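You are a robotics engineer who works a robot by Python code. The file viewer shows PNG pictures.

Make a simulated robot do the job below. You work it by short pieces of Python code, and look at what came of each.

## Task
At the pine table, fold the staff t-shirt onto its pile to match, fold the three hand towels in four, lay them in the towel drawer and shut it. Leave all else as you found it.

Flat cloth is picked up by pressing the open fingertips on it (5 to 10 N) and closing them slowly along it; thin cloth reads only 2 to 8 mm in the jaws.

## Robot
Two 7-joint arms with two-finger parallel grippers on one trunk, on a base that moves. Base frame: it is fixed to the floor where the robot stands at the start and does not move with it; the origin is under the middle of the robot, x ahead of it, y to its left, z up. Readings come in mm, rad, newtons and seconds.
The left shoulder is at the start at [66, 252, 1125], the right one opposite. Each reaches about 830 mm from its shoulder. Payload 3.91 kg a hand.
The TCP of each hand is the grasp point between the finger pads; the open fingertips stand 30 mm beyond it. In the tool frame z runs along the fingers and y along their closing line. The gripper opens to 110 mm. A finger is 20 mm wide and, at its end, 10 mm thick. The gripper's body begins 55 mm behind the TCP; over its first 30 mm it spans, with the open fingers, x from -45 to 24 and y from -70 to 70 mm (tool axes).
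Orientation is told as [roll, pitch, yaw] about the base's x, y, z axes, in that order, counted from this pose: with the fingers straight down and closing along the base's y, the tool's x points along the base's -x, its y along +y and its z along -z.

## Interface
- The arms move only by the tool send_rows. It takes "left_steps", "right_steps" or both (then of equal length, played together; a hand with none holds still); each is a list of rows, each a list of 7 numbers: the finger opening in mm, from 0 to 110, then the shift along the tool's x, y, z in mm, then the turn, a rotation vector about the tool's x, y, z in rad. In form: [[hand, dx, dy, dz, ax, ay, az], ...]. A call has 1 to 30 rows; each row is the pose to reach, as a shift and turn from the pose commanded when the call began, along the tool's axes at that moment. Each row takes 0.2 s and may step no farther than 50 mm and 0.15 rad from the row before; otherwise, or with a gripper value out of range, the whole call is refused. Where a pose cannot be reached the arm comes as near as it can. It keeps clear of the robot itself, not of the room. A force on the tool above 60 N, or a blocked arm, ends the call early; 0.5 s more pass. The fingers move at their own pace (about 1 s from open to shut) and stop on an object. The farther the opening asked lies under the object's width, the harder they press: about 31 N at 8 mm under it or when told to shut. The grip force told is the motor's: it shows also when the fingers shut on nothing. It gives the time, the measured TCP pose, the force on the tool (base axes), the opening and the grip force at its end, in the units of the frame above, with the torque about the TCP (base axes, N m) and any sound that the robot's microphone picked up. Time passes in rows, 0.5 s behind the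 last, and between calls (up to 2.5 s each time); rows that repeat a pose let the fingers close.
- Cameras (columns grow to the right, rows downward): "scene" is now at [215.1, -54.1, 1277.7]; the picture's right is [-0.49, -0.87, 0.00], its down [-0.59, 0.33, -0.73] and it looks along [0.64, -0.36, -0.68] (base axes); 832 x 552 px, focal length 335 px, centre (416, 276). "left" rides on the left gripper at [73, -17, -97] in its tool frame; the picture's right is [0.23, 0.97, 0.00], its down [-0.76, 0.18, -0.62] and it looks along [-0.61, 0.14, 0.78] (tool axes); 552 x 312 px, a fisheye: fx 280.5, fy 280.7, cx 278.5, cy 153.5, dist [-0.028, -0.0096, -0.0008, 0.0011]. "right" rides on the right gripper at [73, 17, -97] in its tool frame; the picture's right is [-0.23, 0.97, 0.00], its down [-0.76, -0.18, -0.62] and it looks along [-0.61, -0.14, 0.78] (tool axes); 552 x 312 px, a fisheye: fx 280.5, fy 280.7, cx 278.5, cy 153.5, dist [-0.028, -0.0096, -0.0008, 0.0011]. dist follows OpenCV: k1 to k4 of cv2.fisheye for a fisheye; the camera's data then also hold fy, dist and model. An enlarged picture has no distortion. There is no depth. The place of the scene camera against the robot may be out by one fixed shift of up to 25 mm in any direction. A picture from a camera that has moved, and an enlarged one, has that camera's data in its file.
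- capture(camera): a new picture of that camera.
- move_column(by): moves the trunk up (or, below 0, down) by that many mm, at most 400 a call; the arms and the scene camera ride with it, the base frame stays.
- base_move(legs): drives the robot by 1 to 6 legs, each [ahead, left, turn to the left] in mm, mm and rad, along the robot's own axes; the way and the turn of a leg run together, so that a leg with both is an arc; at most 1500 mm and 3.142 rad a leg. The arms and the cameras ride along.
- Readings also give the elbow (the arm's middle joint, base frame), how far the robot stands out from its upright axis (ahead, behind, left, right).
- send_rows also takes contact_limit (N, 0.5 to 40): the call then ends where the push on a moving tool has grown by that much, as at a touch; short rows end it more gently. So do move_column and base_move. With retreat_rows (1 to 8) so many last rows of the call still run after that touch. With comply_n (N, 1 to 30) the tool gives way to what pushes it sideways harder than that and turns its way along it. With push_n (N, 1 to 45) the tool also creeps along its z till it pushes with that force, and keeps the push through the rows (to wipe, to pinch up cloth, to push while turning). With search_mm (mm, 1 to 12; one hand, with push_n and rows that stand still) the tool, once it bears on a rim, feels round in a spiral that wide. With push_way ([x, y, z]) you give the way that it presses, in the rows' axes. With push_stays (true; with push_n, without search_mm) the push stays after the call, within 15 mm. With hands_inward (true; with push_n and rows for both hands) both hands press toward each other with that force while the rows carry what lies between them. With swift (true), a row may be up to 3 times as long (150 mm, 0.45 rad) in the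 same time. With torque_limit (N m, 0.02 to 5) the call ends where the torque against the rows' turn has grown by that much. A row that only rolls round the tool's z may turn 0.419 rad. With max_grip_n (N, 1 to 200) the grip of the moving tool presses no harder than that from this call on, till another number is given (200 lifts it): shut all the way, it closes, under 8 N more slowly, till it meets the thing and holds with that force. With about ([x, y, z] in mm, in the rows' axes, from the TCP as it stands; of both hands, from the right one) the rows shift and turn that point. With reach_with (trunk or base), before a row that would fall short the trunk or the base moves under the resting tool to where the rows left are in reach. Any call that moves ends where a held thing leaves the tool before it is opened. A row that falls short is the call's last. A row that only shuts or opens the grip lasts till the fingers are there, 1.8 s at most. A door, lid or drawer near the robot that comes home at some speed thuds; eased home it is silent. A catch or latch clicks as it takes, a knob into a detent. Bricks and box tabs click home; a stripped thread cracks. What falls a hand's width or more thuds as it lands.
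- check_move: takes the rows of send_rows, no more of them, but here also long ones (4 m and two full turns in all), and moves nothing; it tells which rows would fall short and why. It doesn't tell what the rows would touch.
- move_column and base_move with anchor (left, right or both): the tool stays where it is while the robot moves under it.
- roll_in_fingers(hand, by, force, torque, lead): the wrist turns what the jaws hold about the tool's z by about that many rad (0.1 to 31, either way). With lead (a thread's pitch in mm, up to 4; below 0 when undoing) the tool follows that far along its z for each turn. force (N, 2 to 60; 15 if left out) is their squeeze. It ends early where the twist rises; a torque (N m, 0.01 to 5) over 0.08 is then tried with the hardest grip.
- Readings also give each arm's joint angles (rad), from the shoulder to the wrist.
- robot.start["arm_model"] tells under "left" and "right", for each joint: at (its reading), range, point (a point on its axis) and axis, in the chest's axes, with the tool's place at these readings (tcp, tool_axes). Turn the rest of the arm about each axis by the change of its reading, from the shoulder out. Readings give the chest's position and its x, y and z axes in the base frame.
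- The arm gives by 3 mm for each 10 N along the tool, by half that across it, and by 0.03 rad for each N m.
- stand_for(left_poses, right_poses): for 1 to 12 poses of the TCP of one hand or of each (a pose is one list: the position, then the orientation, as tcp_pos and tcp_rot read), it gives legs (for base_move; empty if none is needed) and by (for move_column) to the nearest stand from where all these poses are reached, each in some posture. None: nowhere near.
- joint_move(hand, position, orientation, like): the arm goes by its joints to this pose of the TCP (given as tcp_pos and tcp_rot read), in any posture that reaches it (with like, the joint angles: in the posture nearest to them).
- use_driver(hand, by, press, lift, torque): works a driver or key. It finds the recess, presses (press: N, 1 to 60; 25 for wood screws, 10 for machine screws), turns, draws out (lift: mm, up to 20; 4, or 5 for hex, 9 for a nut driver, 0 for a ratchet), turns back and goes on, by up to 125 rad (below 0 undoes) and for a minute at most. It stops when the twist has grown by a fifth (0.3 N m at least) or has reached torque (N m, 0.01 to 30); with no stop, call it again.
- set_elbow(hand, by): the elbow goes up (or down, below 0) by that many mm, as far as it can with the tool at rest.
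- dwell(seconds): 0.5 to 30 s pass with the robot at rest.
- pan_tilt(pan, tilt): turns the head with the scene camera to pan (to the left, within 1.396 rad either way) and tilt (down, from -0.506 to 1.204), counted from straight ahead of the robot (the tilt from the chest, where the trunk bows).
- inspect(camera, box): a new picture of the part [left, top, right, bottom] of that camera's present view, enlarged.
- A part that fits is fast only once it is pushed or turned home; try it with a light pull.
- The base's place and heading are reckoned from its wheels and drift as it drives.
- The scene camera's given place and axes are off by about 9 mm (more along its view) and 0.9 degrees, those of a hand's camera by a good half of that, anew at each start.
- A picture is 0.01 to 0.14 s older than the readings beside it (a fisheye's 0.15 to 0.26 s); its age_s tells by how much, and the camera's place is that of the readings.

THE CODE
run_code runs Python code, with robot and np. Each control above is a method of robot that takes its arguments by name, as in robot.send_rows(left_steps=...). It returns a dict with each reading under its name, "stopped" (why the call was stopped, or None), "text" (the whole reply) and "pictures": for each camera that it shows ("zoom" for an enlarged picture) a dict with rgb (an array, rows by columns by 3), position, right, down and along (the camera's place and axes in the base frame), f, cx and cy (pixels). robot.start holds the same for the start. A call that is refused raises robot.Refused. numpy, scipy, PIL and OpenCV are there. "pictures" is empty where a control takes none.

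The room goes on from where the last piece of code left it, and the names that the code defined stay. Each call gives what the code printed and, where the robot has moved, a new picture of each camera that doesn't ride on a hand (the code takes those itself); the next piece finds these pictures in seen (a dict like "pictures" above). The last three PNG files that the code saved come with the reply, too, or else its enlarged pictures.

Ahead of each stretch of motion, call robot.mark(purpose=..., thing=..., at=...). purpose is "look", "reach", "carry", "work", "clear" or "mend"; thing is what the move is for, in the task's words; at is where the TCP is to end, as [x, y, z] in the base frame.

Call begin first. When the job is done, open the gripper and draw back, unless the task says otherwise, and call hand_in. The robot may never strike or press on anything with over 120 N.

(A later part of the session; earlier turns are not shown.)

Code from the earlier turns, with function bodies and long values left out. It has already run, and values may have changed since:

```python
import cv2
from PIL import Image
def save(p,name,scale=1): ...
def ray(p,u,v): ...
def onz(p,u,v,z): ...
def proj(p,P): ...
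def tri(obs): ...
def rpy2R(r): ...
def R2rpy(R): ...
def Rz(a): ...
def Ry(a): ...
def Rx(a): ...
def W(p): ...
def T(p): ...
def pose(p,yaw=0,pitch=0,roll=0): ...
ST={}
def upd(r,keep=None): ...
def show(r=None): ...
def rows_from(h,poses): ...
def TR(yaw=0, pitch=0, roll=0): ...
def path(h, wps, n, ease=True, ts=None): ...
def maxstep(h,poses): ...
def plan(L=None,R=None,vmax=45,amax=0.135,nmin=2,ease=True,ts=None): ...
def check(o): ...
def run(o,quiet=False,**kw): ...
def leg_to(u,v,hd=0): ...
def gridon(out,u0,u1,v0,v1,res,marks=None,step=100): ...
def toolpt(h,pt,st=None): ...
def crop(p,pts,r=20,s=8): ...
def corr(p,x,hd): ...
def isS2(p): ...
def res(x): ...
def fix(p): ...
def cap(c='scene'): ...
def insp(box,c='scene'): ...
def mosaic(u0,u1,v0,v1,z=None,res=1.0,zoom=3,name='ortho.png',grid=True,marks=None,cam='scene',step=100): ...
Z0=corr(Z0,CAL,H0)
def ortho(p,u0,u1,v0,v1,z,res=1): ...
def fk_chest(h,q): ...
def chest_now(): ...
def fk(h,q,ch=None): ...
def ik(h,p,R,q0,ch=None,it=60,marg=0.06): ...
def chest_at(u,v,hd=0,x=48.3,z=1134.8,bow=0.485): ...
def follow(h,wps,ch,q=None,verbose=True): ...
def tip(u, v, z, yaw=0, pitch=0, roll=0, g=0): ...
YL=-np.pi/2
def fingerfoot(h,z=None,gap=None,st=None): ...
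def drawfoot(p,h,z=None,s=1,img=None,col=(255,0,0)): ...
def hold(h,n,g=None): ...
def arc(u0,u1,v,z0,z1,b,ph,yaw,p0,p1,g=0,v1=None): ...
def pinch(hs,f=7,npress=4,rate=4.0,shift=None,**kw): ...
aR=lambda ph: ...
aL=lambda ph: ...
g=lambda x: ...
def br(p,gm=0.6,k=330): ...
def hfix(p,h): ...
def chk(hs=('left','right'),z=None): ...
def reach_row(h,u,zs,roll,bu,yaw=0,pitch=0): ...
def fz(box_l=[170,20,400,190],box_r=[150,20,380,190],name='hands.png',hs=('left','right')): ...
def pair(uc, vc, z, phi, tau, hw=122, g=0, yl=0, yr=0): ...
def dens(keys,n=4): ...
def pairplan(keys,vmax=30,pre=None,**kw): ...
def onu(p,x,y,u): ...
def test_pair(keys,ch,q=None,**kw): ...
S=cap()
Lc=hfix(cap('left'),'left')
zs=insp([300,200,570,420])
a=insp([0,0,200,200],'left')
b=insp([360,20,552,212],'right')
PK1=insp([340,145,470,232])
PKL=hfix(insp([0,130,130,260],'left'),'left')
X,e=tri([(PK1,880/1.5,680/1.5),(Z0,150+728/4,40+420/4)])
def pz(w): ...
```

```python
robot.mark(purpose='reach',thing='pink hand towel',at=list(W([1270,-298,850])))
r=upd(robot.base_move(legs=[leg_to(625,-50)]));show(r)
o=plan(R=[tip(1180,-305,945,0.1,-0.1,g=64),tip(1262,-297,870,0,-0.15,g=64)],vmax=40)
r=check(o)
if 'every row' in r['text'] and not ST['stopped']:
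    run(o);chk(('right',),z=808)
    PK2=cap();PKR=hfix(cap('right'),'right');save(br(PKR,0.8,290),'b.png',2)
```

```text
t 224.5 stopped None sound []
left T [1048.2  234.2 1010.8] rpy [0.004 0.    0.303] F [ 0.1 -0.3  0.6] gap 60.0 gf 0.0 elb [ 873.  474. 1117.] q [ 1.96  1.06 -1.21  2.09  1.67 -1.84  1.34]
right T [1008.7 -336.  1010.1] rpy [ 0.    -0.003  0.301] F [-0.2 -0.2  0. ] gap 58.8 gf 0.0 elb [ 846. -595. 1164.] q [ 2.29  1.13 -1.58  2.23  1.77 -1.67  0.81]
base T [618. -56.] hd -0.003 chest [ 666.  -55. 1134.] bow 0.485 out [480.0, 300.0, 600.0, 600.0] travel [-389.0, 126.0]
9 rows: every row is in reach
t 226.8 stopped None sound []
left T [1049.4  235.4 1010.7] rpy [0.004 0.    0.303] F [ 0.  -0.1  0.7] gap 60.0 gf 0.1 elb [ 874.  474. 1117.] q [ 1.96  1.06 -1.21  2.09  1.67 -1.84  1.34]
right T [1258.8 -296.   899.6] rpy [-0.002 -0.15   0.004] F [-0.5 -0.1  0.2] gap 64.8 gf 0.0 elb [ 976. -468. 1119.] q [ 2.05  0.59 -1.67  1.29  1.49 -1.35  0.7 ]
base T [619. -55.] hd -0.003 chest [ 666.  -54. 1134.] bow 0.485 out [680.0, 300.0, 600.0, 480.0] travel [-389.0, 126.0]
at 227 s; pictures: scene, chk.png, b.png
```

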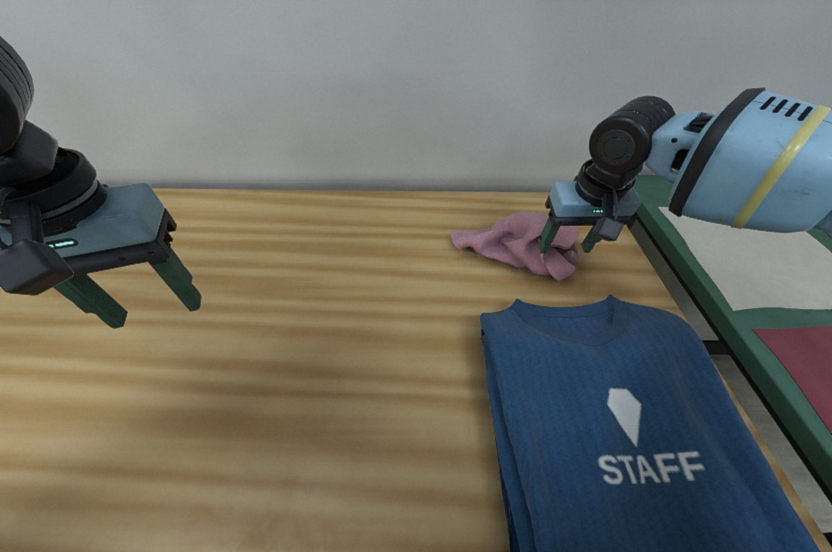

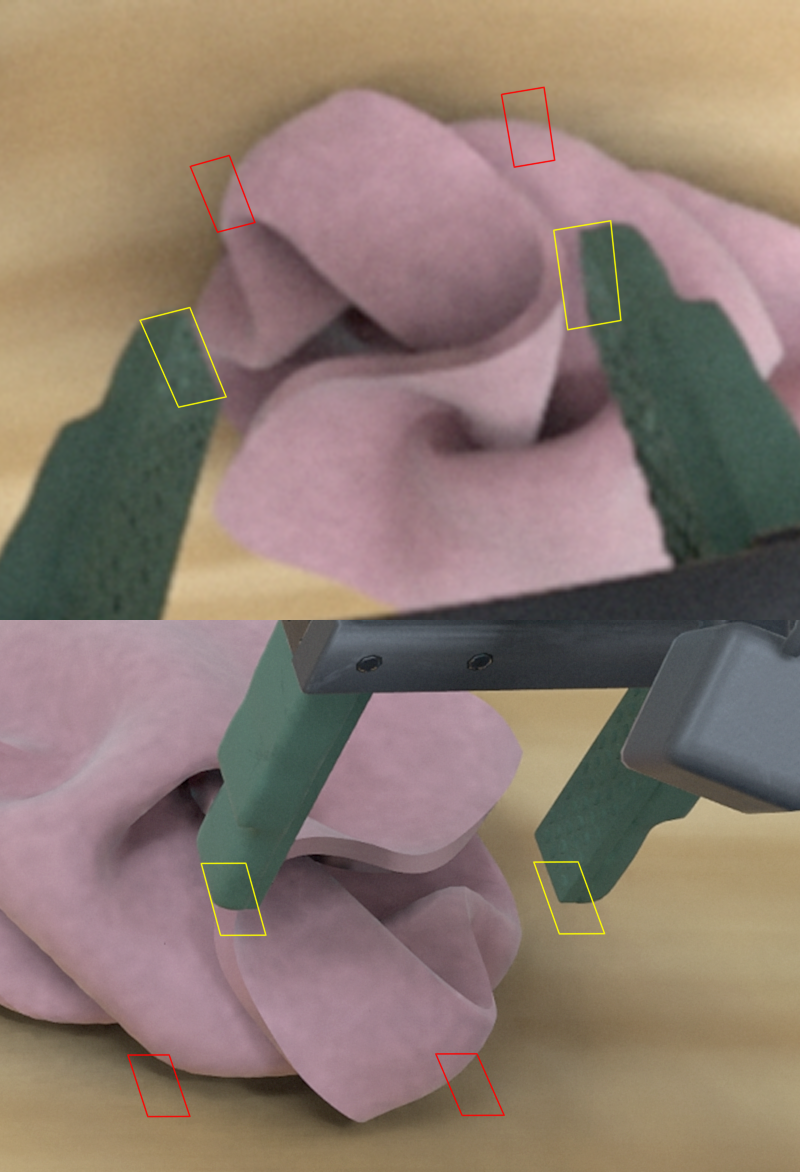

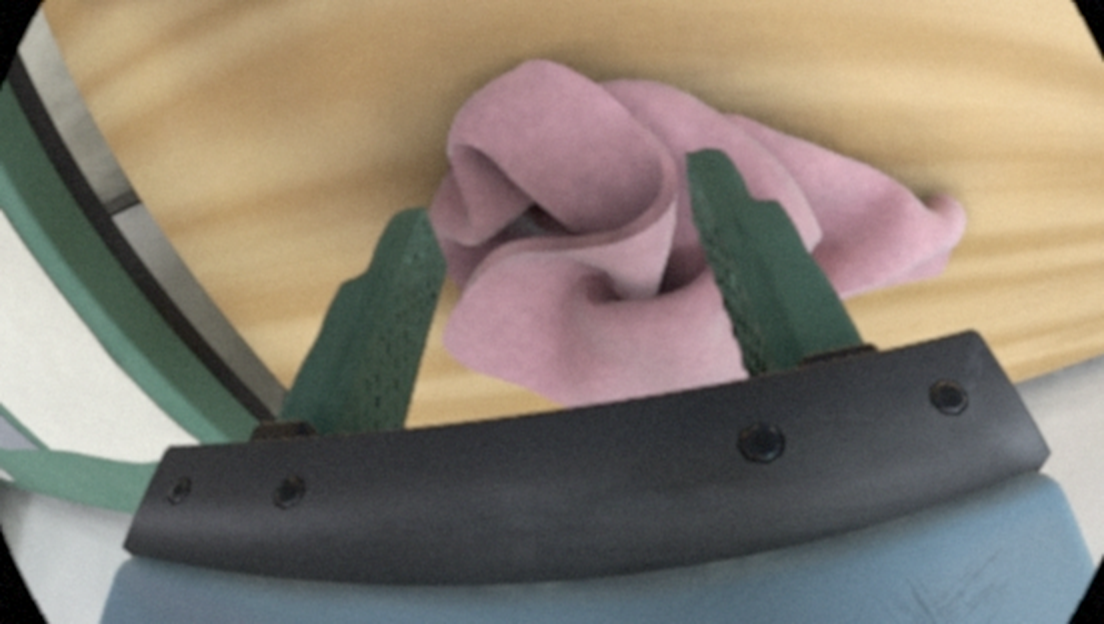

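```python
c=proj(cap(),toolpt('right',[0,0,30]))[0];pz_=insp([c[0]-50,c[1]-35,c[0]+50,c[1]+35])
for a,b in(((376,500),(270,29)),((510,395),(225,73)),((238,330),(337,92))):
    X,e=tri([(pz_,*a),(PKR,*b)]);print(T(X).round(),np.round(e,1),[T(onz(PKR,*b,z)).round() for z in(810,825,840)])
```

```text
[1237. -293.  825.] [0.6 0.6] [array([1244., -294.,  810.]), array([1238., -293.,  825.]), array([1232., -292.,  840.])]
[1252. -323.  843.] [0.8 0.8] [array([1269., -335.,  810.]), array([1261., -330.,  825.]), array([1253., -325.,  840.])]
[1271. -262.  851.] [4.1 4.1] [array([1307., -256.,  810.]), array([1296., -258.,  825.]), array([1284., -260.,  840.])]
at 227 s; pictures: 358_zoom.png
```

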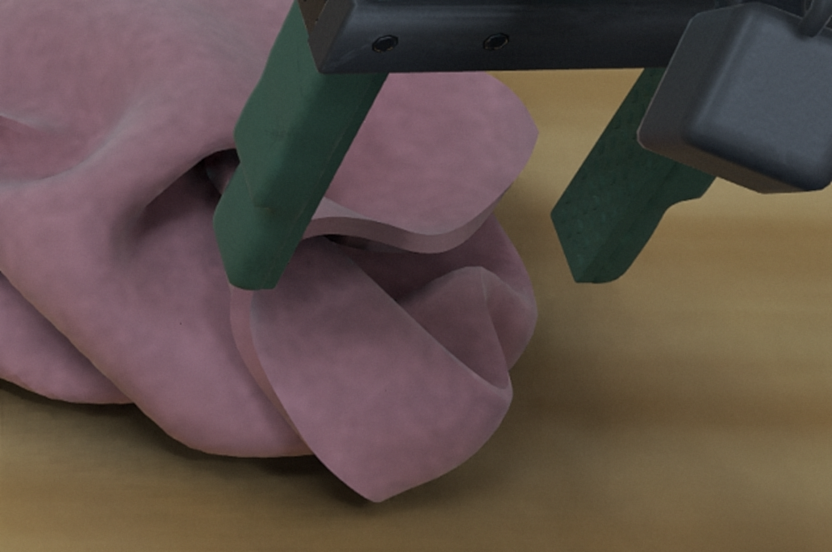

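```python
o=plan(R=[tip(1248,-294,845,0,-0.15,g=64),tip(1253,-294,812,0,-0.15,g=64)],vmax=18)
run(o,quiet=True)
a=insp([150,10,420,200],'right')
run({'right':hold('right',0,[52,40,28,16,0,0])},max_grip_n=30)
b=insp([150,10,420,200],'right')
save(np.hstack([br(a,0.8,290),br(b,0.8,290)]),'a.png')
```

```text
t 231.6 stopped None sound []
left T [1049.1  235.5 1010.4] rpy [0.004 0.    0.303] F [ 0.1 -0.2  0.4] gap 60.0 gf 0.1 elb [ 874.  474. 1117.] q [ 1.96  1.06 -1.21  2.09  1.67 -1.84  1.34]
right T [1249.3 -292.4  842.6] rpy [-0.004 -0.154 -0.001] F [-0.3  0.2  2.5] gap 11.2 gf 28.9 elb [ 974. -467. 1090.] q [ 1.95  0.59 -1.68  1.3   1.42 -1.27  0.74]
base T [619. -55.] hd -0.003 chest [ 666.  -54. 1134.] bow 0.485 out [670.0, 300.0, 600.0, 480.0] travel [-389.0, 126.0]
at 232 s; pictures: scene, a.png
```

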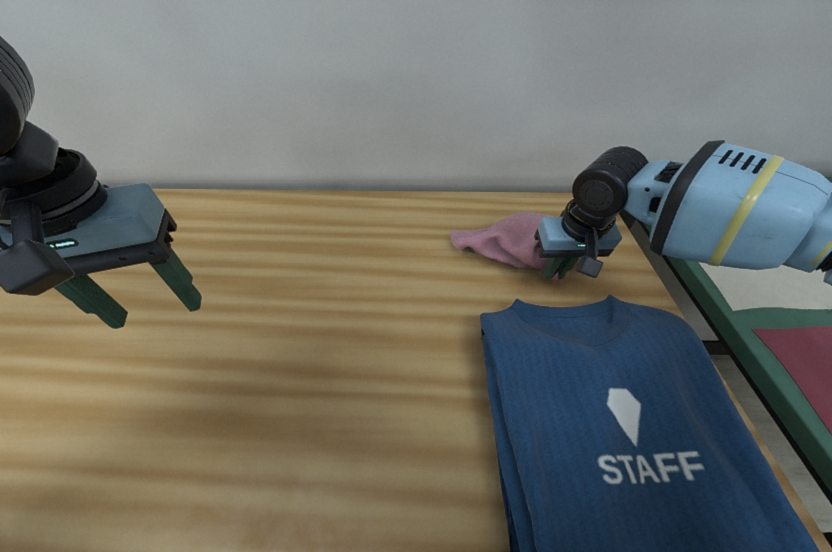

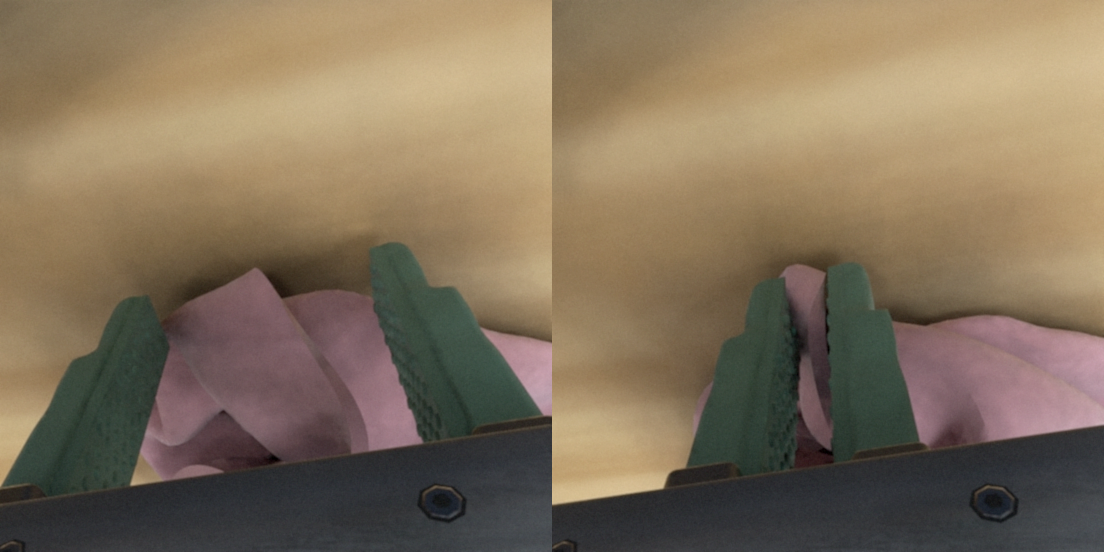

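```python
o=plan(R=[tip(1262,-292,880,0,-0.2,g=0),tip(1290,-275,1050,0,-0.45,g=0),tip(1300,-220,1200,0,-0.75,g=0),tip(1290,-130,1330,0,-1.0,g=0)],vmax=40)
r=check(o)
if 'every row' in r['text']:
    robot.mark(purpose='carry',thing='pink hand towel',at=list(o['right'][-1][0]))
    run(o)
    r=upd(robot.pan_tilt(pan=0,tilt=0.6))
    save(np.hstack([br(cap('left'),0.75,290),br(cap('right'),0.75,290)]),'hands.png',1.5)
```

```text
18 rows: every row is in reach
t 235.7 stopped None sound []
left T [1049.4  235.4 1010.3] rpy [0.004 0.    0.303] F [-0.2 -0.3  0.6] gap 60.0 gf 0.1 elb [ 874.  474. 1117.] q [ 1.96  1.06 -1.21  2.09  1.67 -1.84  1.34]
right T [1265.5 -129.4 1346.7] rpy [-0.003 -1.002  0.004] F [-0.3 -0.4  0.2] gap 9.6 gf 24.5 elb [ 954. -362. 1314.] q [ 2.66  0.25 -1.48  1.21  1.21 -1.43  0.96]
base T [619. -55.] hd -0.003 chest [ 666.  -54. 1135.] bow 0.485 out [680.0, 300.0, 600.0, 380.0] travel [-389.0, 126.0]
at 238 s; pictures: scene, hands.png
```

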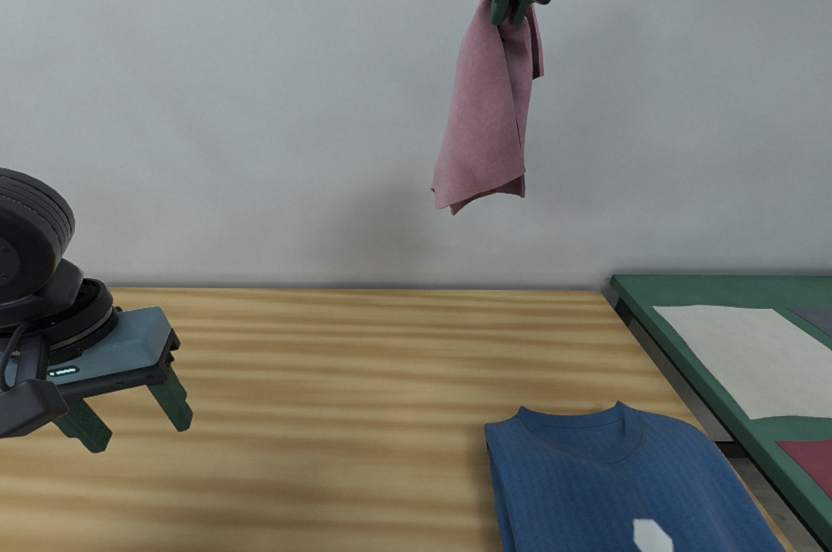

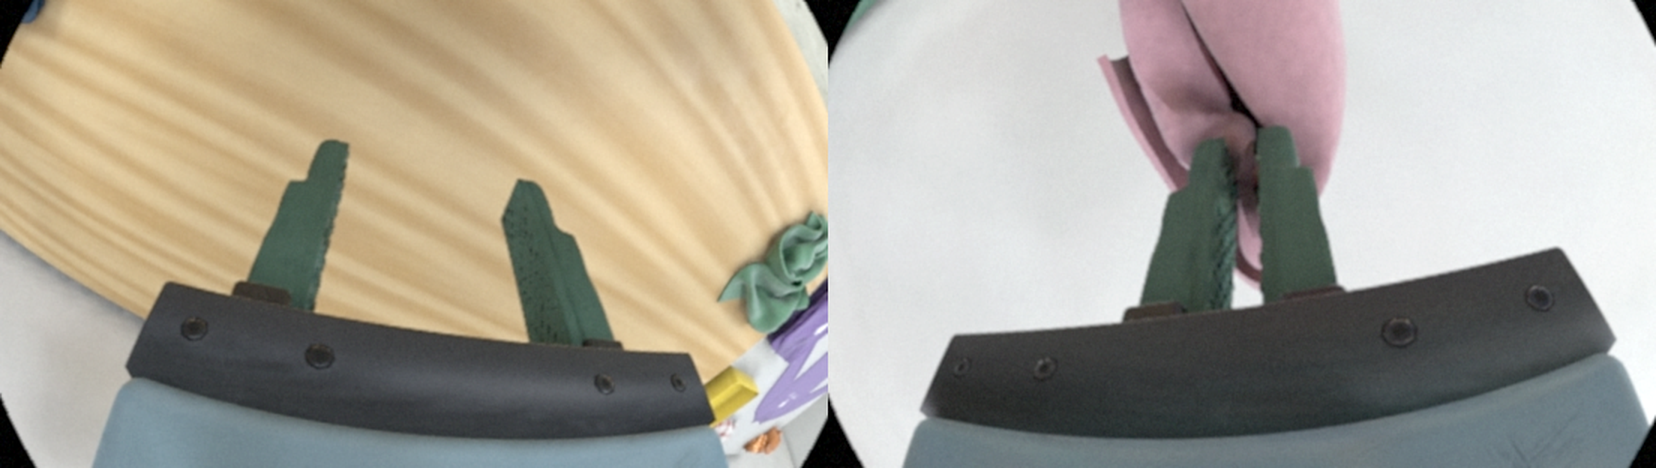

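```python
p=insp([400,0,580,230]);save(br(p,0.7,300),'a.png',1.6)
q=insp([130,0,400,230],'right');save(br(q,0.8,290),'b.png',1.4)
S=cap()
for x,y in((454,214),(437,208),(432,189),(524,197),(543,75),(510,25)): print(onu(S,x,y,1300).round())
```

```text
[1300.  -89. 1116.]
[1300.  -65. 1125.]
[1300.  -57. 1152.]
[1300. -183. 1141.]
[1300. -178. 1284.]
[1300. -134. 1329.]
at 239 s; pictures: a.png, b.png
```

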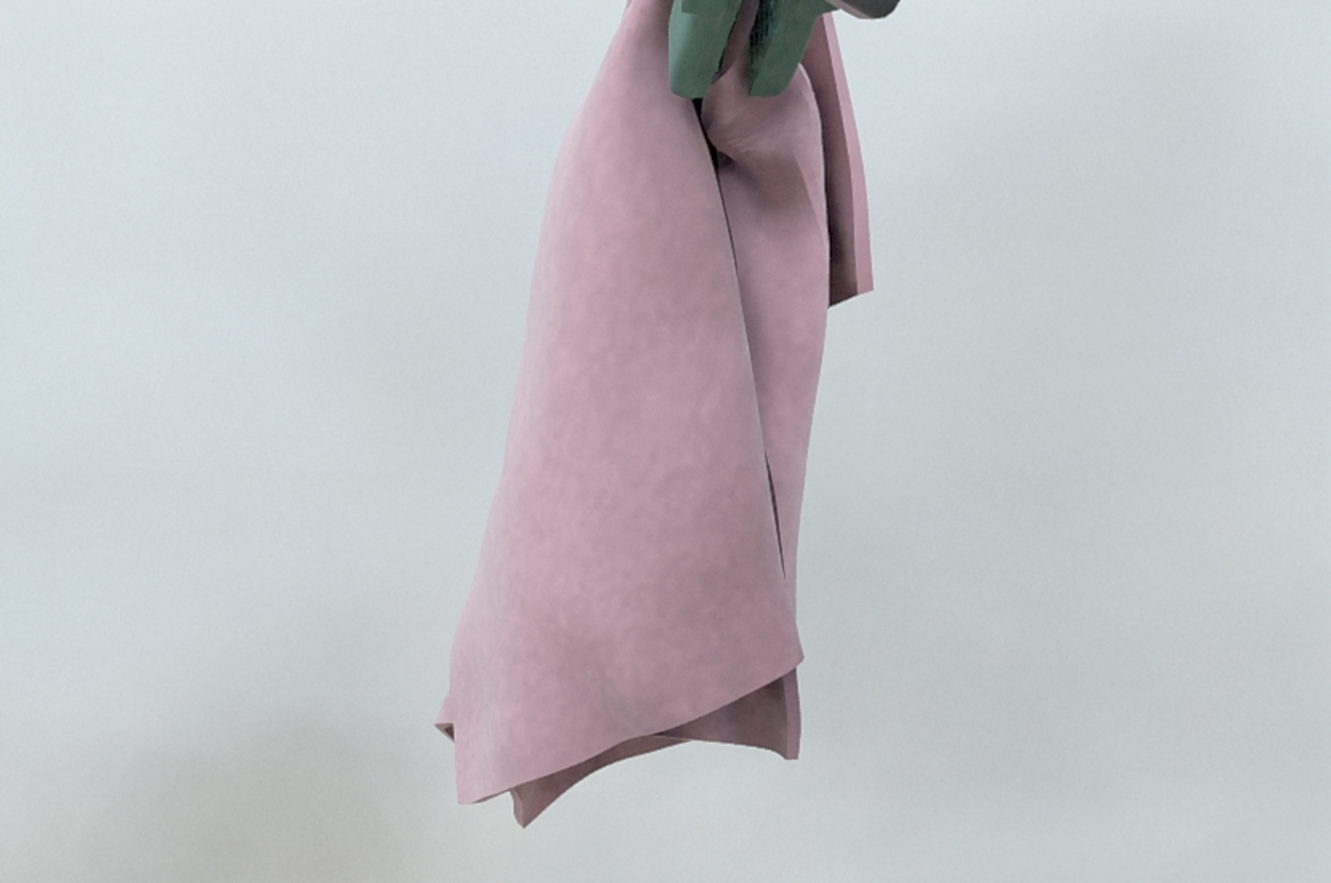

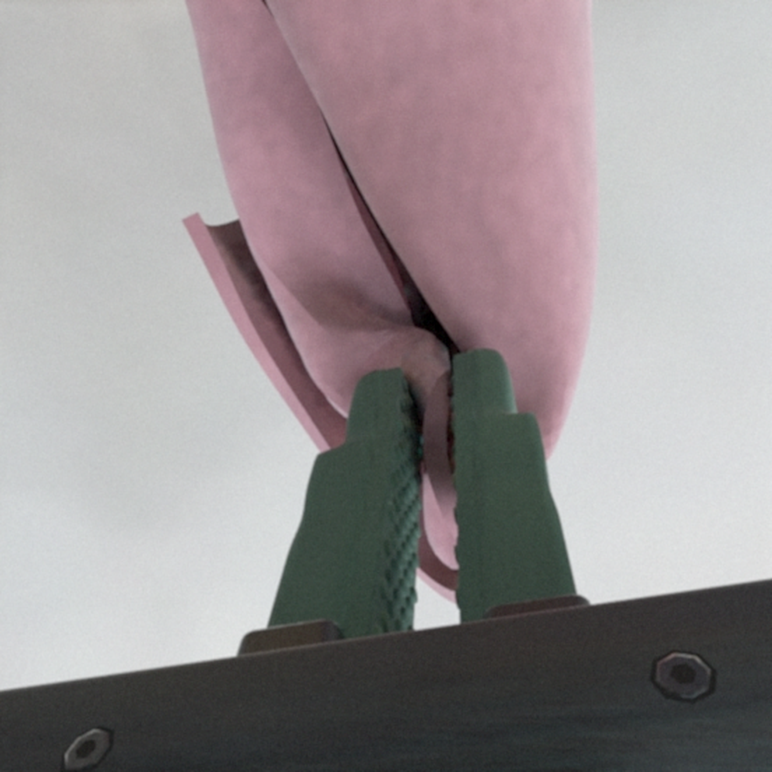

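```python
robot.mark(purpose='carry',thing='pink hand towel',at=list(W([1080,230,1270])))
r=upd(robot.base_move(legs=[leg_to(540,300)]));show(r)
o=plan(R=[tip(1130,225,1280,0,-0.5,g=0),tip(1080,215,1235,0,0.0,g=0)],vmax=30)
r=check(o)
if 'every row' in r['text']:
    run(o)
```

```text
t 242.3 stopped None sound []
left T [ 973.4  595.  1010.2] rpy [0.004 0.    0.304] F [ 0.1 -0.2  0.5] gap 60.0 gf 0.1 elb [ 796.  834. 1117.] q [ 1.96  1.06 -1.21  2.09  1.67 -1.84  1.34]
right T [1190.7  230.5 1345.9] rpy [-0.004 -1.     0.006] F [ 0.  -0.6  0.2] gap 9.6 gf 25.1 elb [ 879.   -2. 1314.] q [ 2.65  0.26 -1.48  1.21  1.21 -1.42  0.96]
base T [542. 304.] hd 0.002 chest [ 591.  305. 1135.] bow 0.485 out [680.0, 300.0, 600.0, 380.0] travel [-390.0, 125.0]
10 rows: every row is in reach
t 245.4 stopped None sound []
left T [ 973.2  595.9 1010.4] rpy [0.004 0.    0.304] F [ 0.2 -0.   0.1] gap 60.0 gf 0.1 elb [ 796.  834. 1118.] q [ 1.96  1.06 -1.21  2.09  1.67 -1.84  1.34]
right T [1079.8  216.1 1264.8] rpy [0.003 0.004 0.004] F [-0.4 -0.1 -0.1] gap 9.6 gf 25.1 elb [ 883.   25. 1313.] q [ 2.65  0.18 -1.54  0.94  2.   -2.01  0.87]
base T [541. 305.] hd 0.002 chest [ 591.  306. 1135.] bow 0.484 out [590.0, 300.0, 600.0, 350.0] travel [-390.0, 125.0]
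at 246 s; pictures: scene
```

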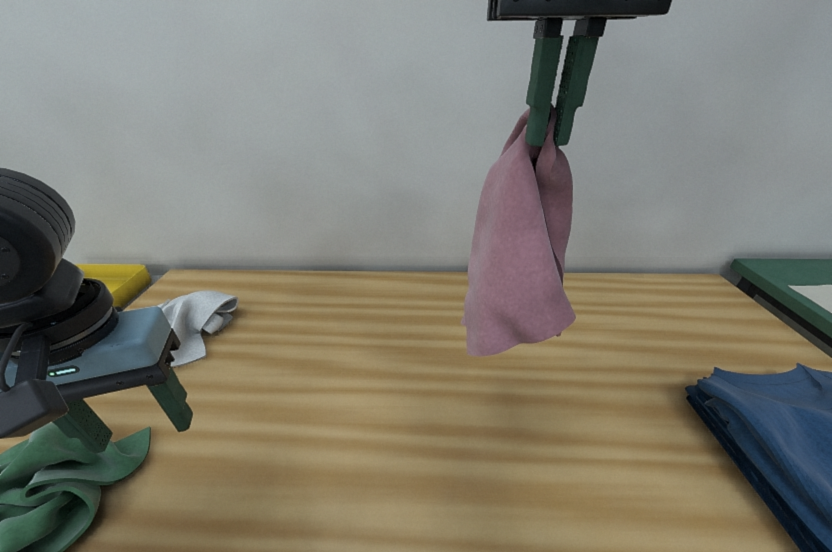

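```python
p=insp([400,90,650,370]);save(br(p,0.7,300),'a.png',1.8)
q=cap('right');save(br(q,0.8,290),'b.png',2)
```

```text
at 250 s; pictures: a.png, b.png
```

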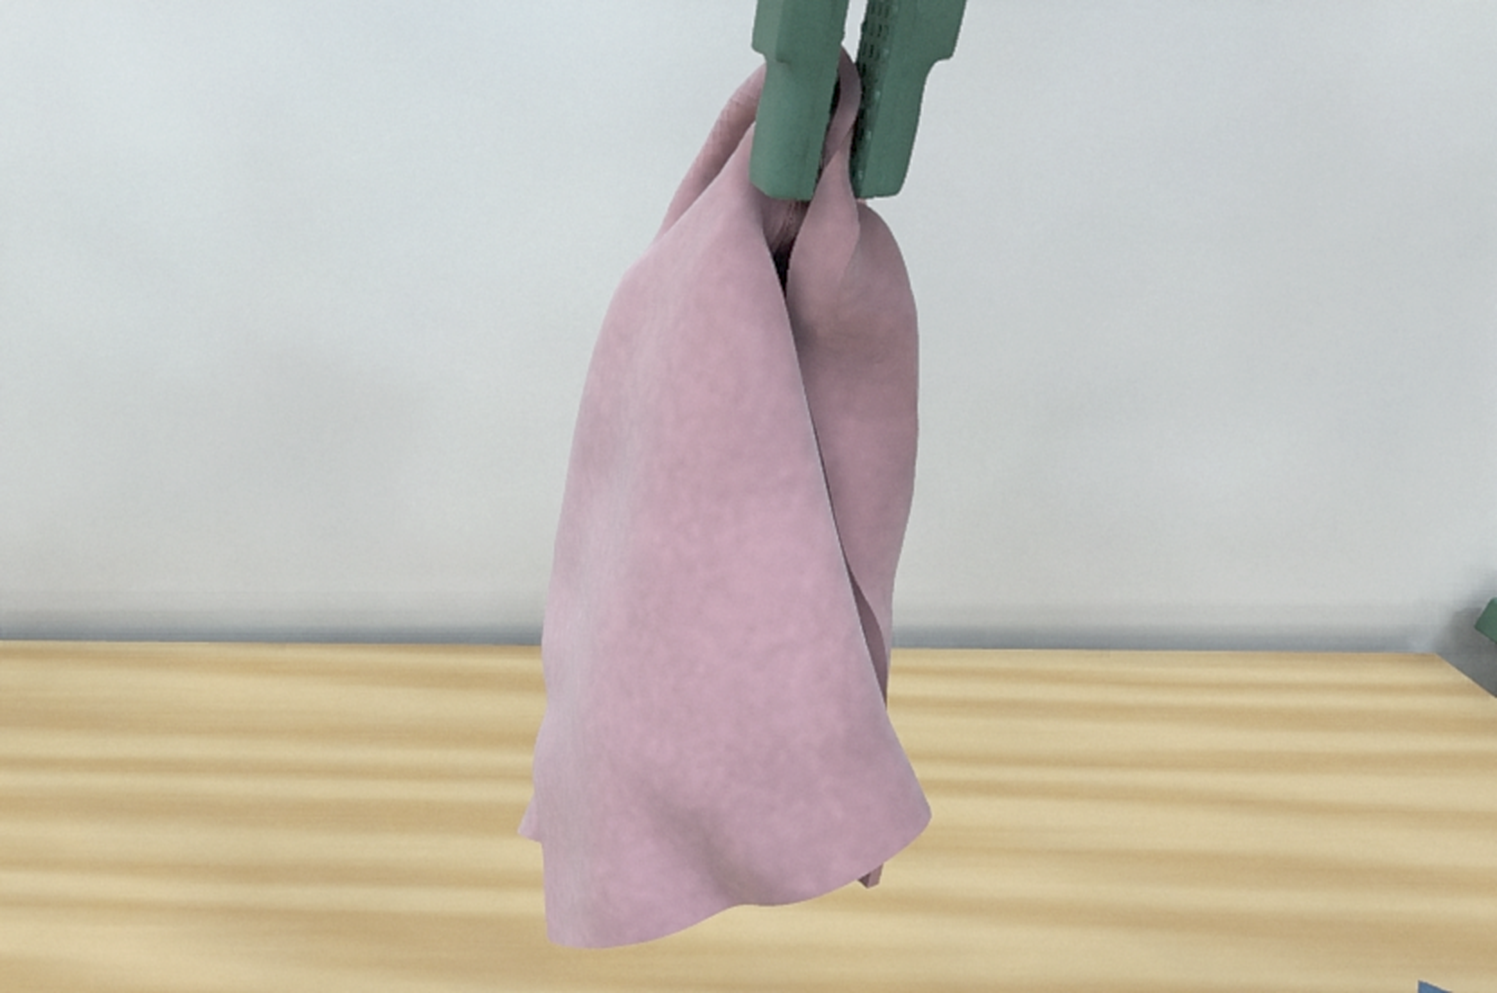

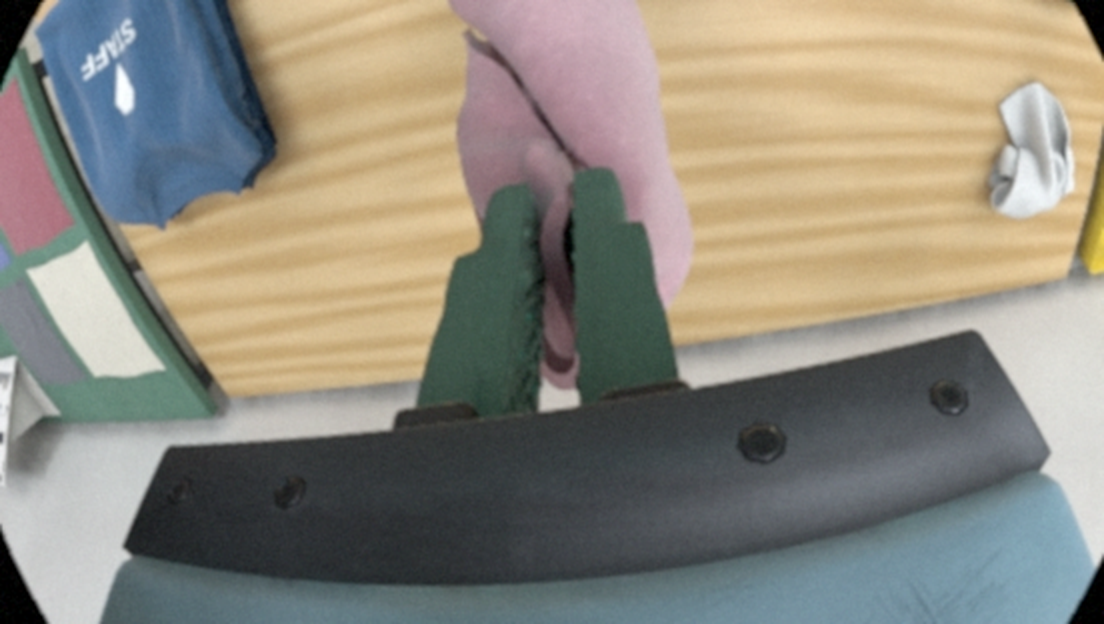

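```python
o=plan(L=[tip(1040,520,1060,-0.7,0,-0.6,g=50),tip(1100,420,1110,YL,0,-1.45,g=50)],vmax=40)
r=check(o)
if 'every row' in r['text']:
    robot.mark(purpose='reach',thing='pink hand towel',at=list(o['left'][-1][0]))
    run(o)
    Lc=hfix(cap('left'),'left');save(br(Lc,0.8,290),'b.png',2)
```

```text
23 rows: every row is in reach
t 254.5 stopped None sound []
left T [1099.9  450.6 1113.3] rpy [ 0.009 -1.454 -1.583] F [0.3 0.6 0.7] gap 51.2 gf 0.0 elb [849. 752. 997.] q [ 1.47  0.68 -0.59  1.56  2.24 -1.2  -0.96]
right T [1080.2  215.7 1264.7] rpy [0.002 0.002 0.004] F [-0.4  0.2 -0.3] gap 9.6 gf 24.5 elb [ 884.   24. 1313.] q [ 2.65  0.18 -1.54  0.94  2.   -2.01  0.87]
base T [541. 305.] hd 0.002 chest [ 591.  306. 1135.] bow 0.484 out [610.0, 300.0, 530.0, 350.0] travel [-390.0, 125.0]
at 254 s; pictures: scene, b.png
```

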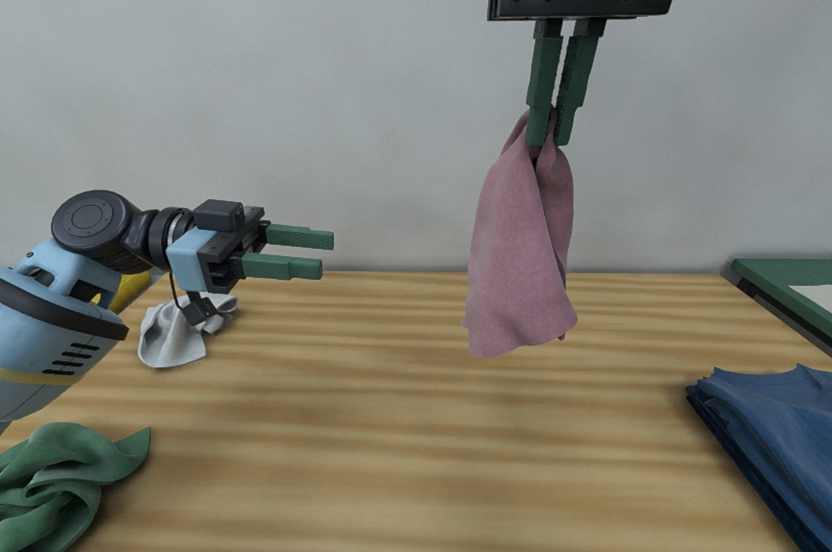

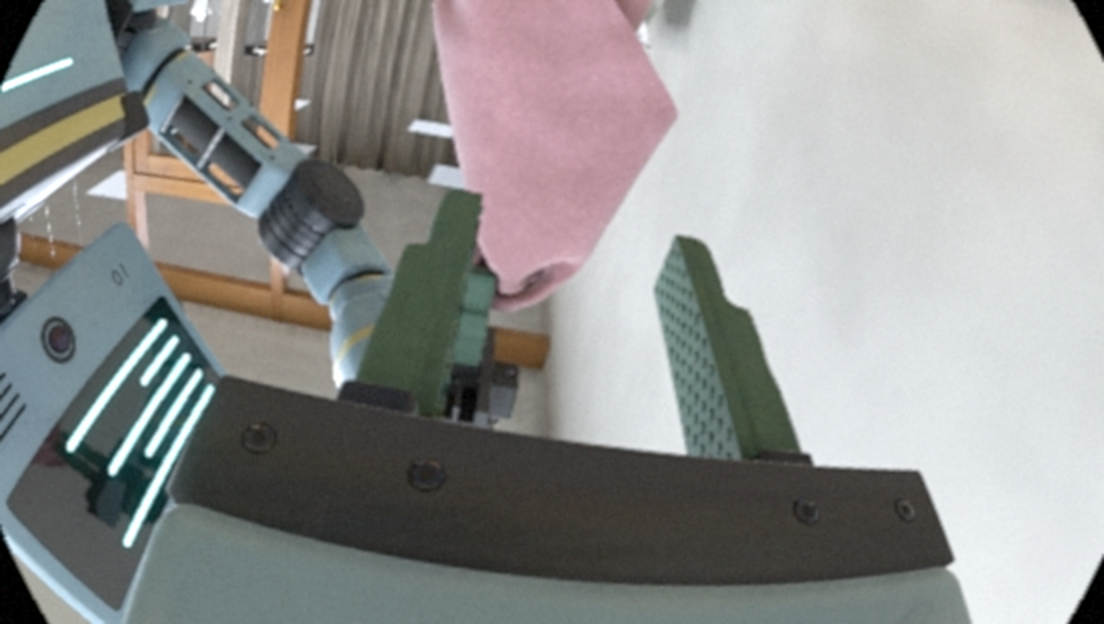

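```python
q=hfix(insp([120,0,440,60],'left'),'left');save(br(q,0.8,290),'b.png',1.6)
p=insp([440,260,600,370]);save(br(p,0.7,300),'a.png',1.2)
print(q['rgb'].shape,q['f'])
```

```text
(552, 552, 3) 365.3
at 254 s; pictures: b.png, a.png
```

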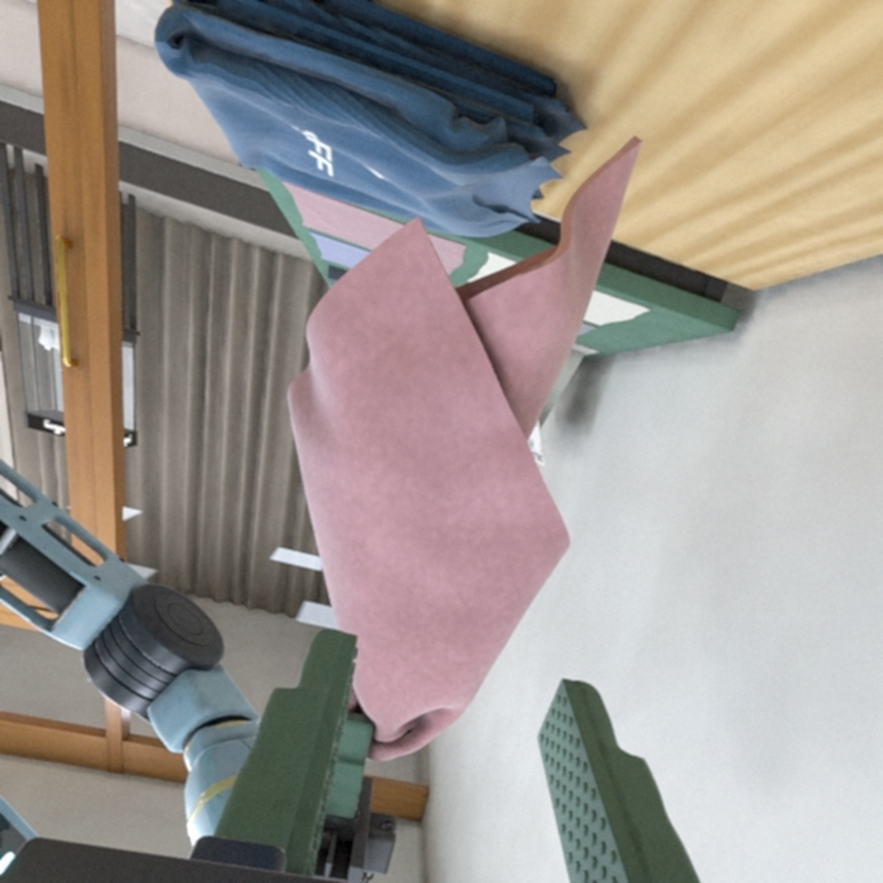

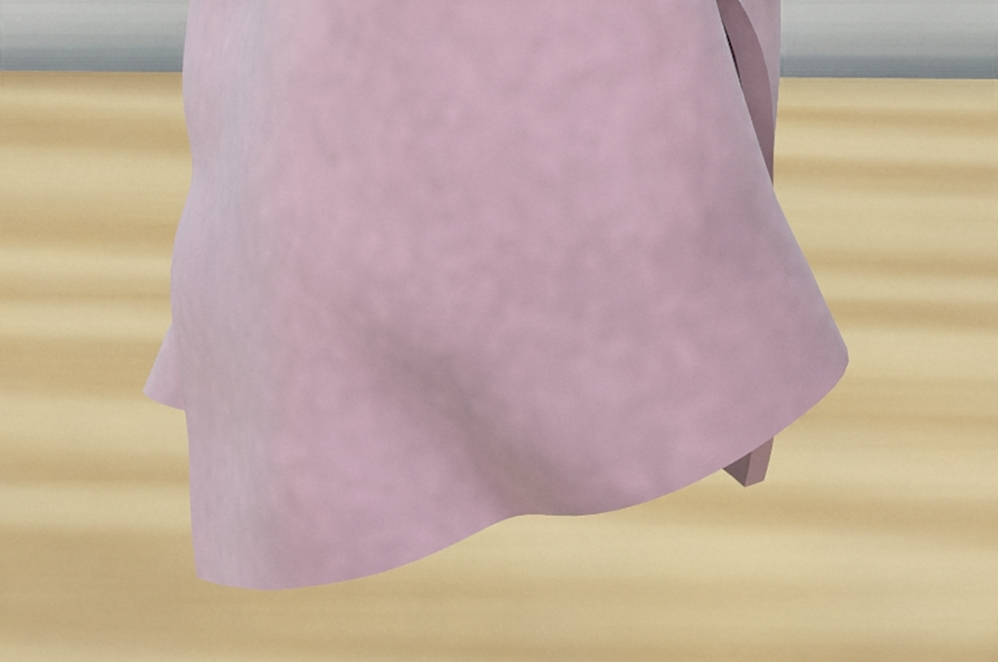

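```python
def t2(p,a,sa,q,b,sb):
    X,e=tri([(p,a[0]/sa,a[1]/sa),(q,b[0]/sb,b[1]/sb)]);return T(X).round(),round(e[0],1)
print('C1',t2(p,(198,578),1.2,q,(418,219),1.6))
print('C2?',t2(p,(145,392),1.2,q,(638,140),1.6),t2(p,(755,486),1.2,q,(638,140),1.6))
print('bend',t2(p,(145,392),1.2,q,(569,543),1.6),t2(p,(145,392),1.2,q,(418,219),1.6),t2(p,(198,578),1.2,q,(308,322),1.6))
print('r',t2(p,(848,355),1.2,q,(290,388),1.6))
def epi(p,a,sa,q,sb,img,col=(255,0,0),rng=(120,700)):
    d=ray(p,a[0]/sa,a[1]/sa);P=np.array(p['position'])+np.outer(np.linspace(*rng,60),d)
    uv=proj(q,P)*sb;cv2.polylines(img,[uv.astype(np.int32)],False,col,1,cv2.LINE_AA)
img=cv2.resize(br(q,0.8,290),None,fx=1.6,fy=1.6)
for a,c in(((198,578),(255,0,0)),((145,392),(0,200,0)),((755,486),(0,0,255)),((848,355),(255,255,0)),((270,589),(255,0,255))): epi(p,a,1.2,q,1.6,img,c,(250,600))
save(img,'b.png')
```

```text
C1 (array([1068.,  260.,  996.]), np.float64(3.6))
C2? (array([1145.,  260.,  965.]), np.float64(12.1)) (array([1178.,   84.,  905.]), np.float64(8.8))
bend (array([1122.,  282., 1058.]), np.float64(43.2)) (array([1079.,  274., 1013.]), np.float64(20.9)) (array([1032.,  269., 1036.]), np.float64(2.6))
r (array([1019.,  172., 1076.]), np.float64(19.8))
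at 254 s; pictures: b.png
```

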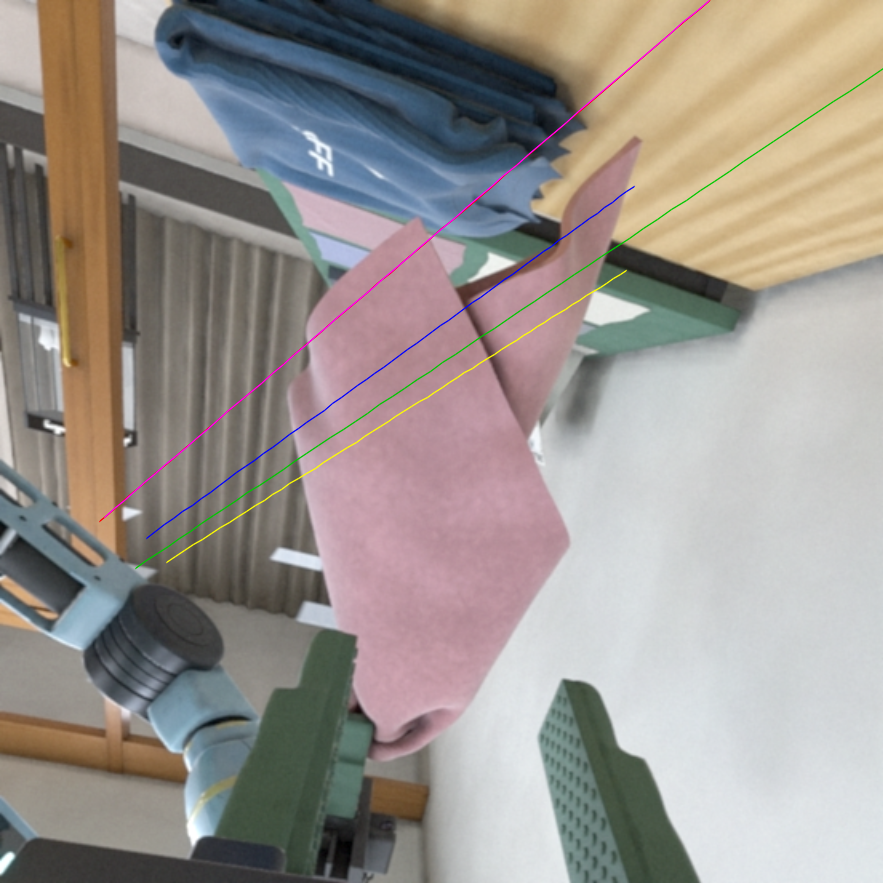

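```python
Q1=q
o=plan(L=[tip(1140,355,985,YL,0,-1.45,g=56)],vmax=35)
r=check(o)
if 'every row' in r['text']:
    run(o)
    Q2=hfix(insp([130,20,430,250],'left'),'left');save(br(Q2,0.8,290),'b.png',1.6)
```

```text
6 rows: every row is in reach
t 256.4 stopped None sound []
left T [1139.9  385.6  988.6] rpy [ 0.016 -1.454 -1.584] F [0.2 0.6 0.7] gap 57.2 gf 0.0 elb [861. 693. 952.] q [ 1.38  0.48 -0.7   1.32  2.16 -1.14 -1.23]
right T [1080.   215.9 1264.8] rpy [0.002 0.002 0.004] F [-0.3  0.1 -0.2] gap 9.6 gf 24.8 elb [ 884.   24. 1313.] q [ 2.65  0.18 -1.54  0.94  2.   -2.01  0.87]
base T [541. 305.] hd 0.002 chest [ 591.  306. 1135.] bow 0.485 out [650.0, 300.0, 470.0, 350.0] travel [-390.0, 125.0]
at 256 s; pictures: scene, b.png
```

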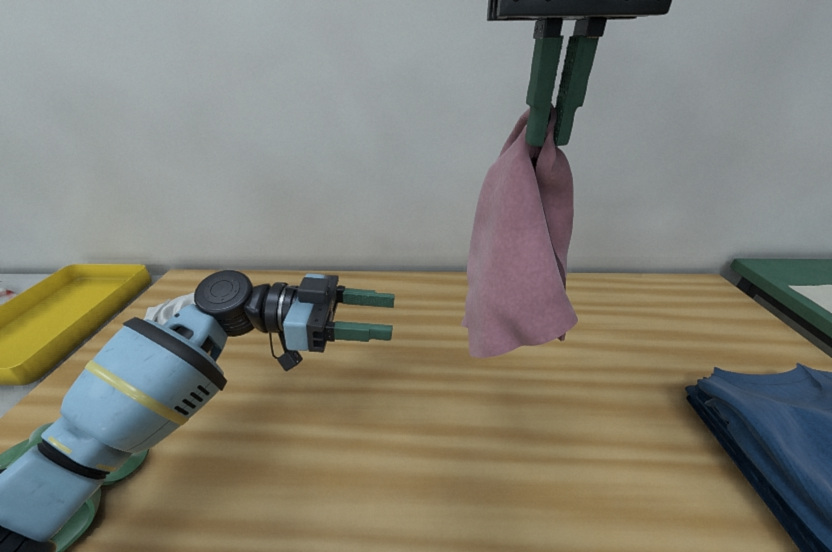

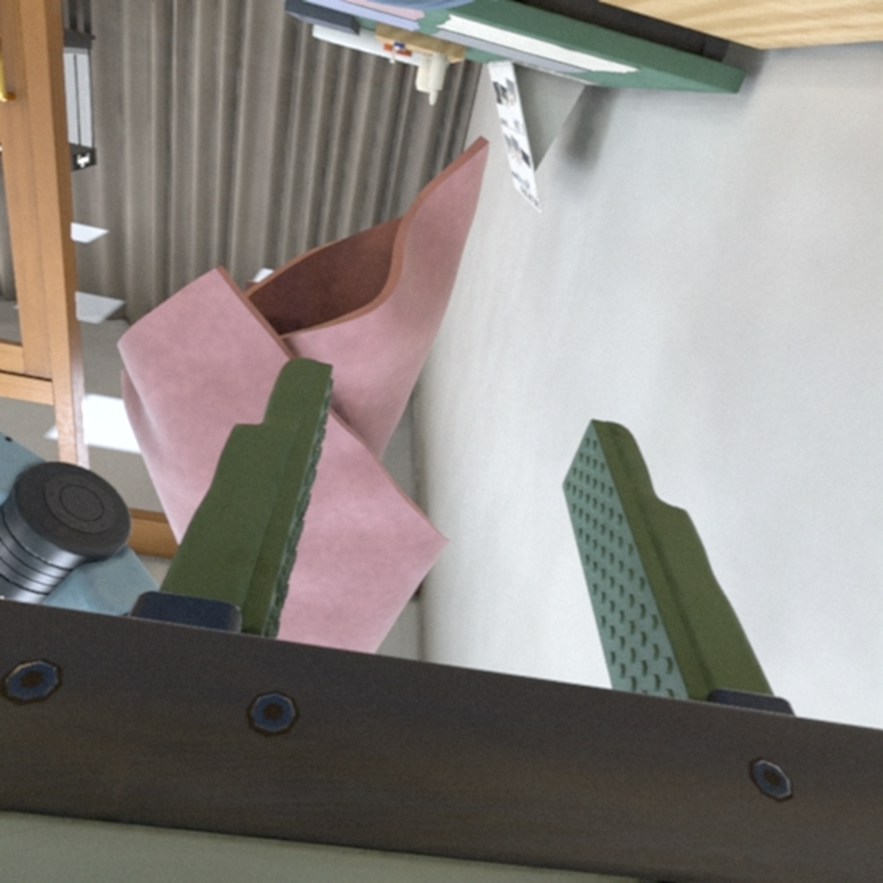

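```python
for n,a,b in(('C2',(638,140),(484,140)),('C1',(418,219),(220,267)),('bend',(569,543),(449,542)),('hem',(308,322),(118,345)),('C2hem',(560,245),(392,275))):
    print(n,t2(Q1,a,1.6,Q2,b,1.6))
S=cap()
for P in([1160,215,945],):print(proj(S,W(P)))
```

```text
C2 (array([1149.,  194.,  933.]), np.float64(2.0))
C1 (array([1063.,  245.,  990.]), np.float64(1.4))
bend (array([1169.,  230., 1097.]), np.float64(0.9))
hem (array([1022.,  231., 1032.]), np.float64(1.1))
C2hem (array([1122.,  232.,  983.]), np.float64(1.3))
[[487.68529051 336.16511972]]
at 256 s; pictures: none, as the robot has not moved
```

```python
o=plan(L=[tip(1140,300,953,YL,0,-1.45,g=50),tip(1140,178,951,YL,0,-1.45,g=50)],vmax=28)
r=check(o)
if 'every row' in r['text']:
    run(o)
    Q3=hfix(insp([130,20,430,250],'left'),'left');p=insp([420,260,600,400])
    save(np.hstack([br(Q3,0.8,290),br(p,0.7,300)]),'b.png')
```

```text
9 rows: every row is in reach
t 258.9 stopped None sound []
left T [1140.3  209.1  955. ] rpy [-0.021 -1.454 -1.551] F [0.4 0.5 0.9] gap 50.0 gf 0.0 elb [889. 573. 944.] q [ 1.42  0.11 -0.83  1.12  2.   -0.94 -1.25]
right T [1080.   216.  1264.8] rpy [0.002 0.002 0.004] F [-0.4  0.  -0.2] gap 9.6 gf 24.4 elb [ 884.   24. 1313.] q [ 2.65  0.18 -1.54  0.94  2.   -2.01  0.87]
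base T [541. 305.] hd 0.002 chest [ 591.  306. 1135.] bow 0.484 out [650.0, 300.0, 350.0, 350.0] travel [-390.0, 125.0]
at 259 s; pictures: scene, b.png
```

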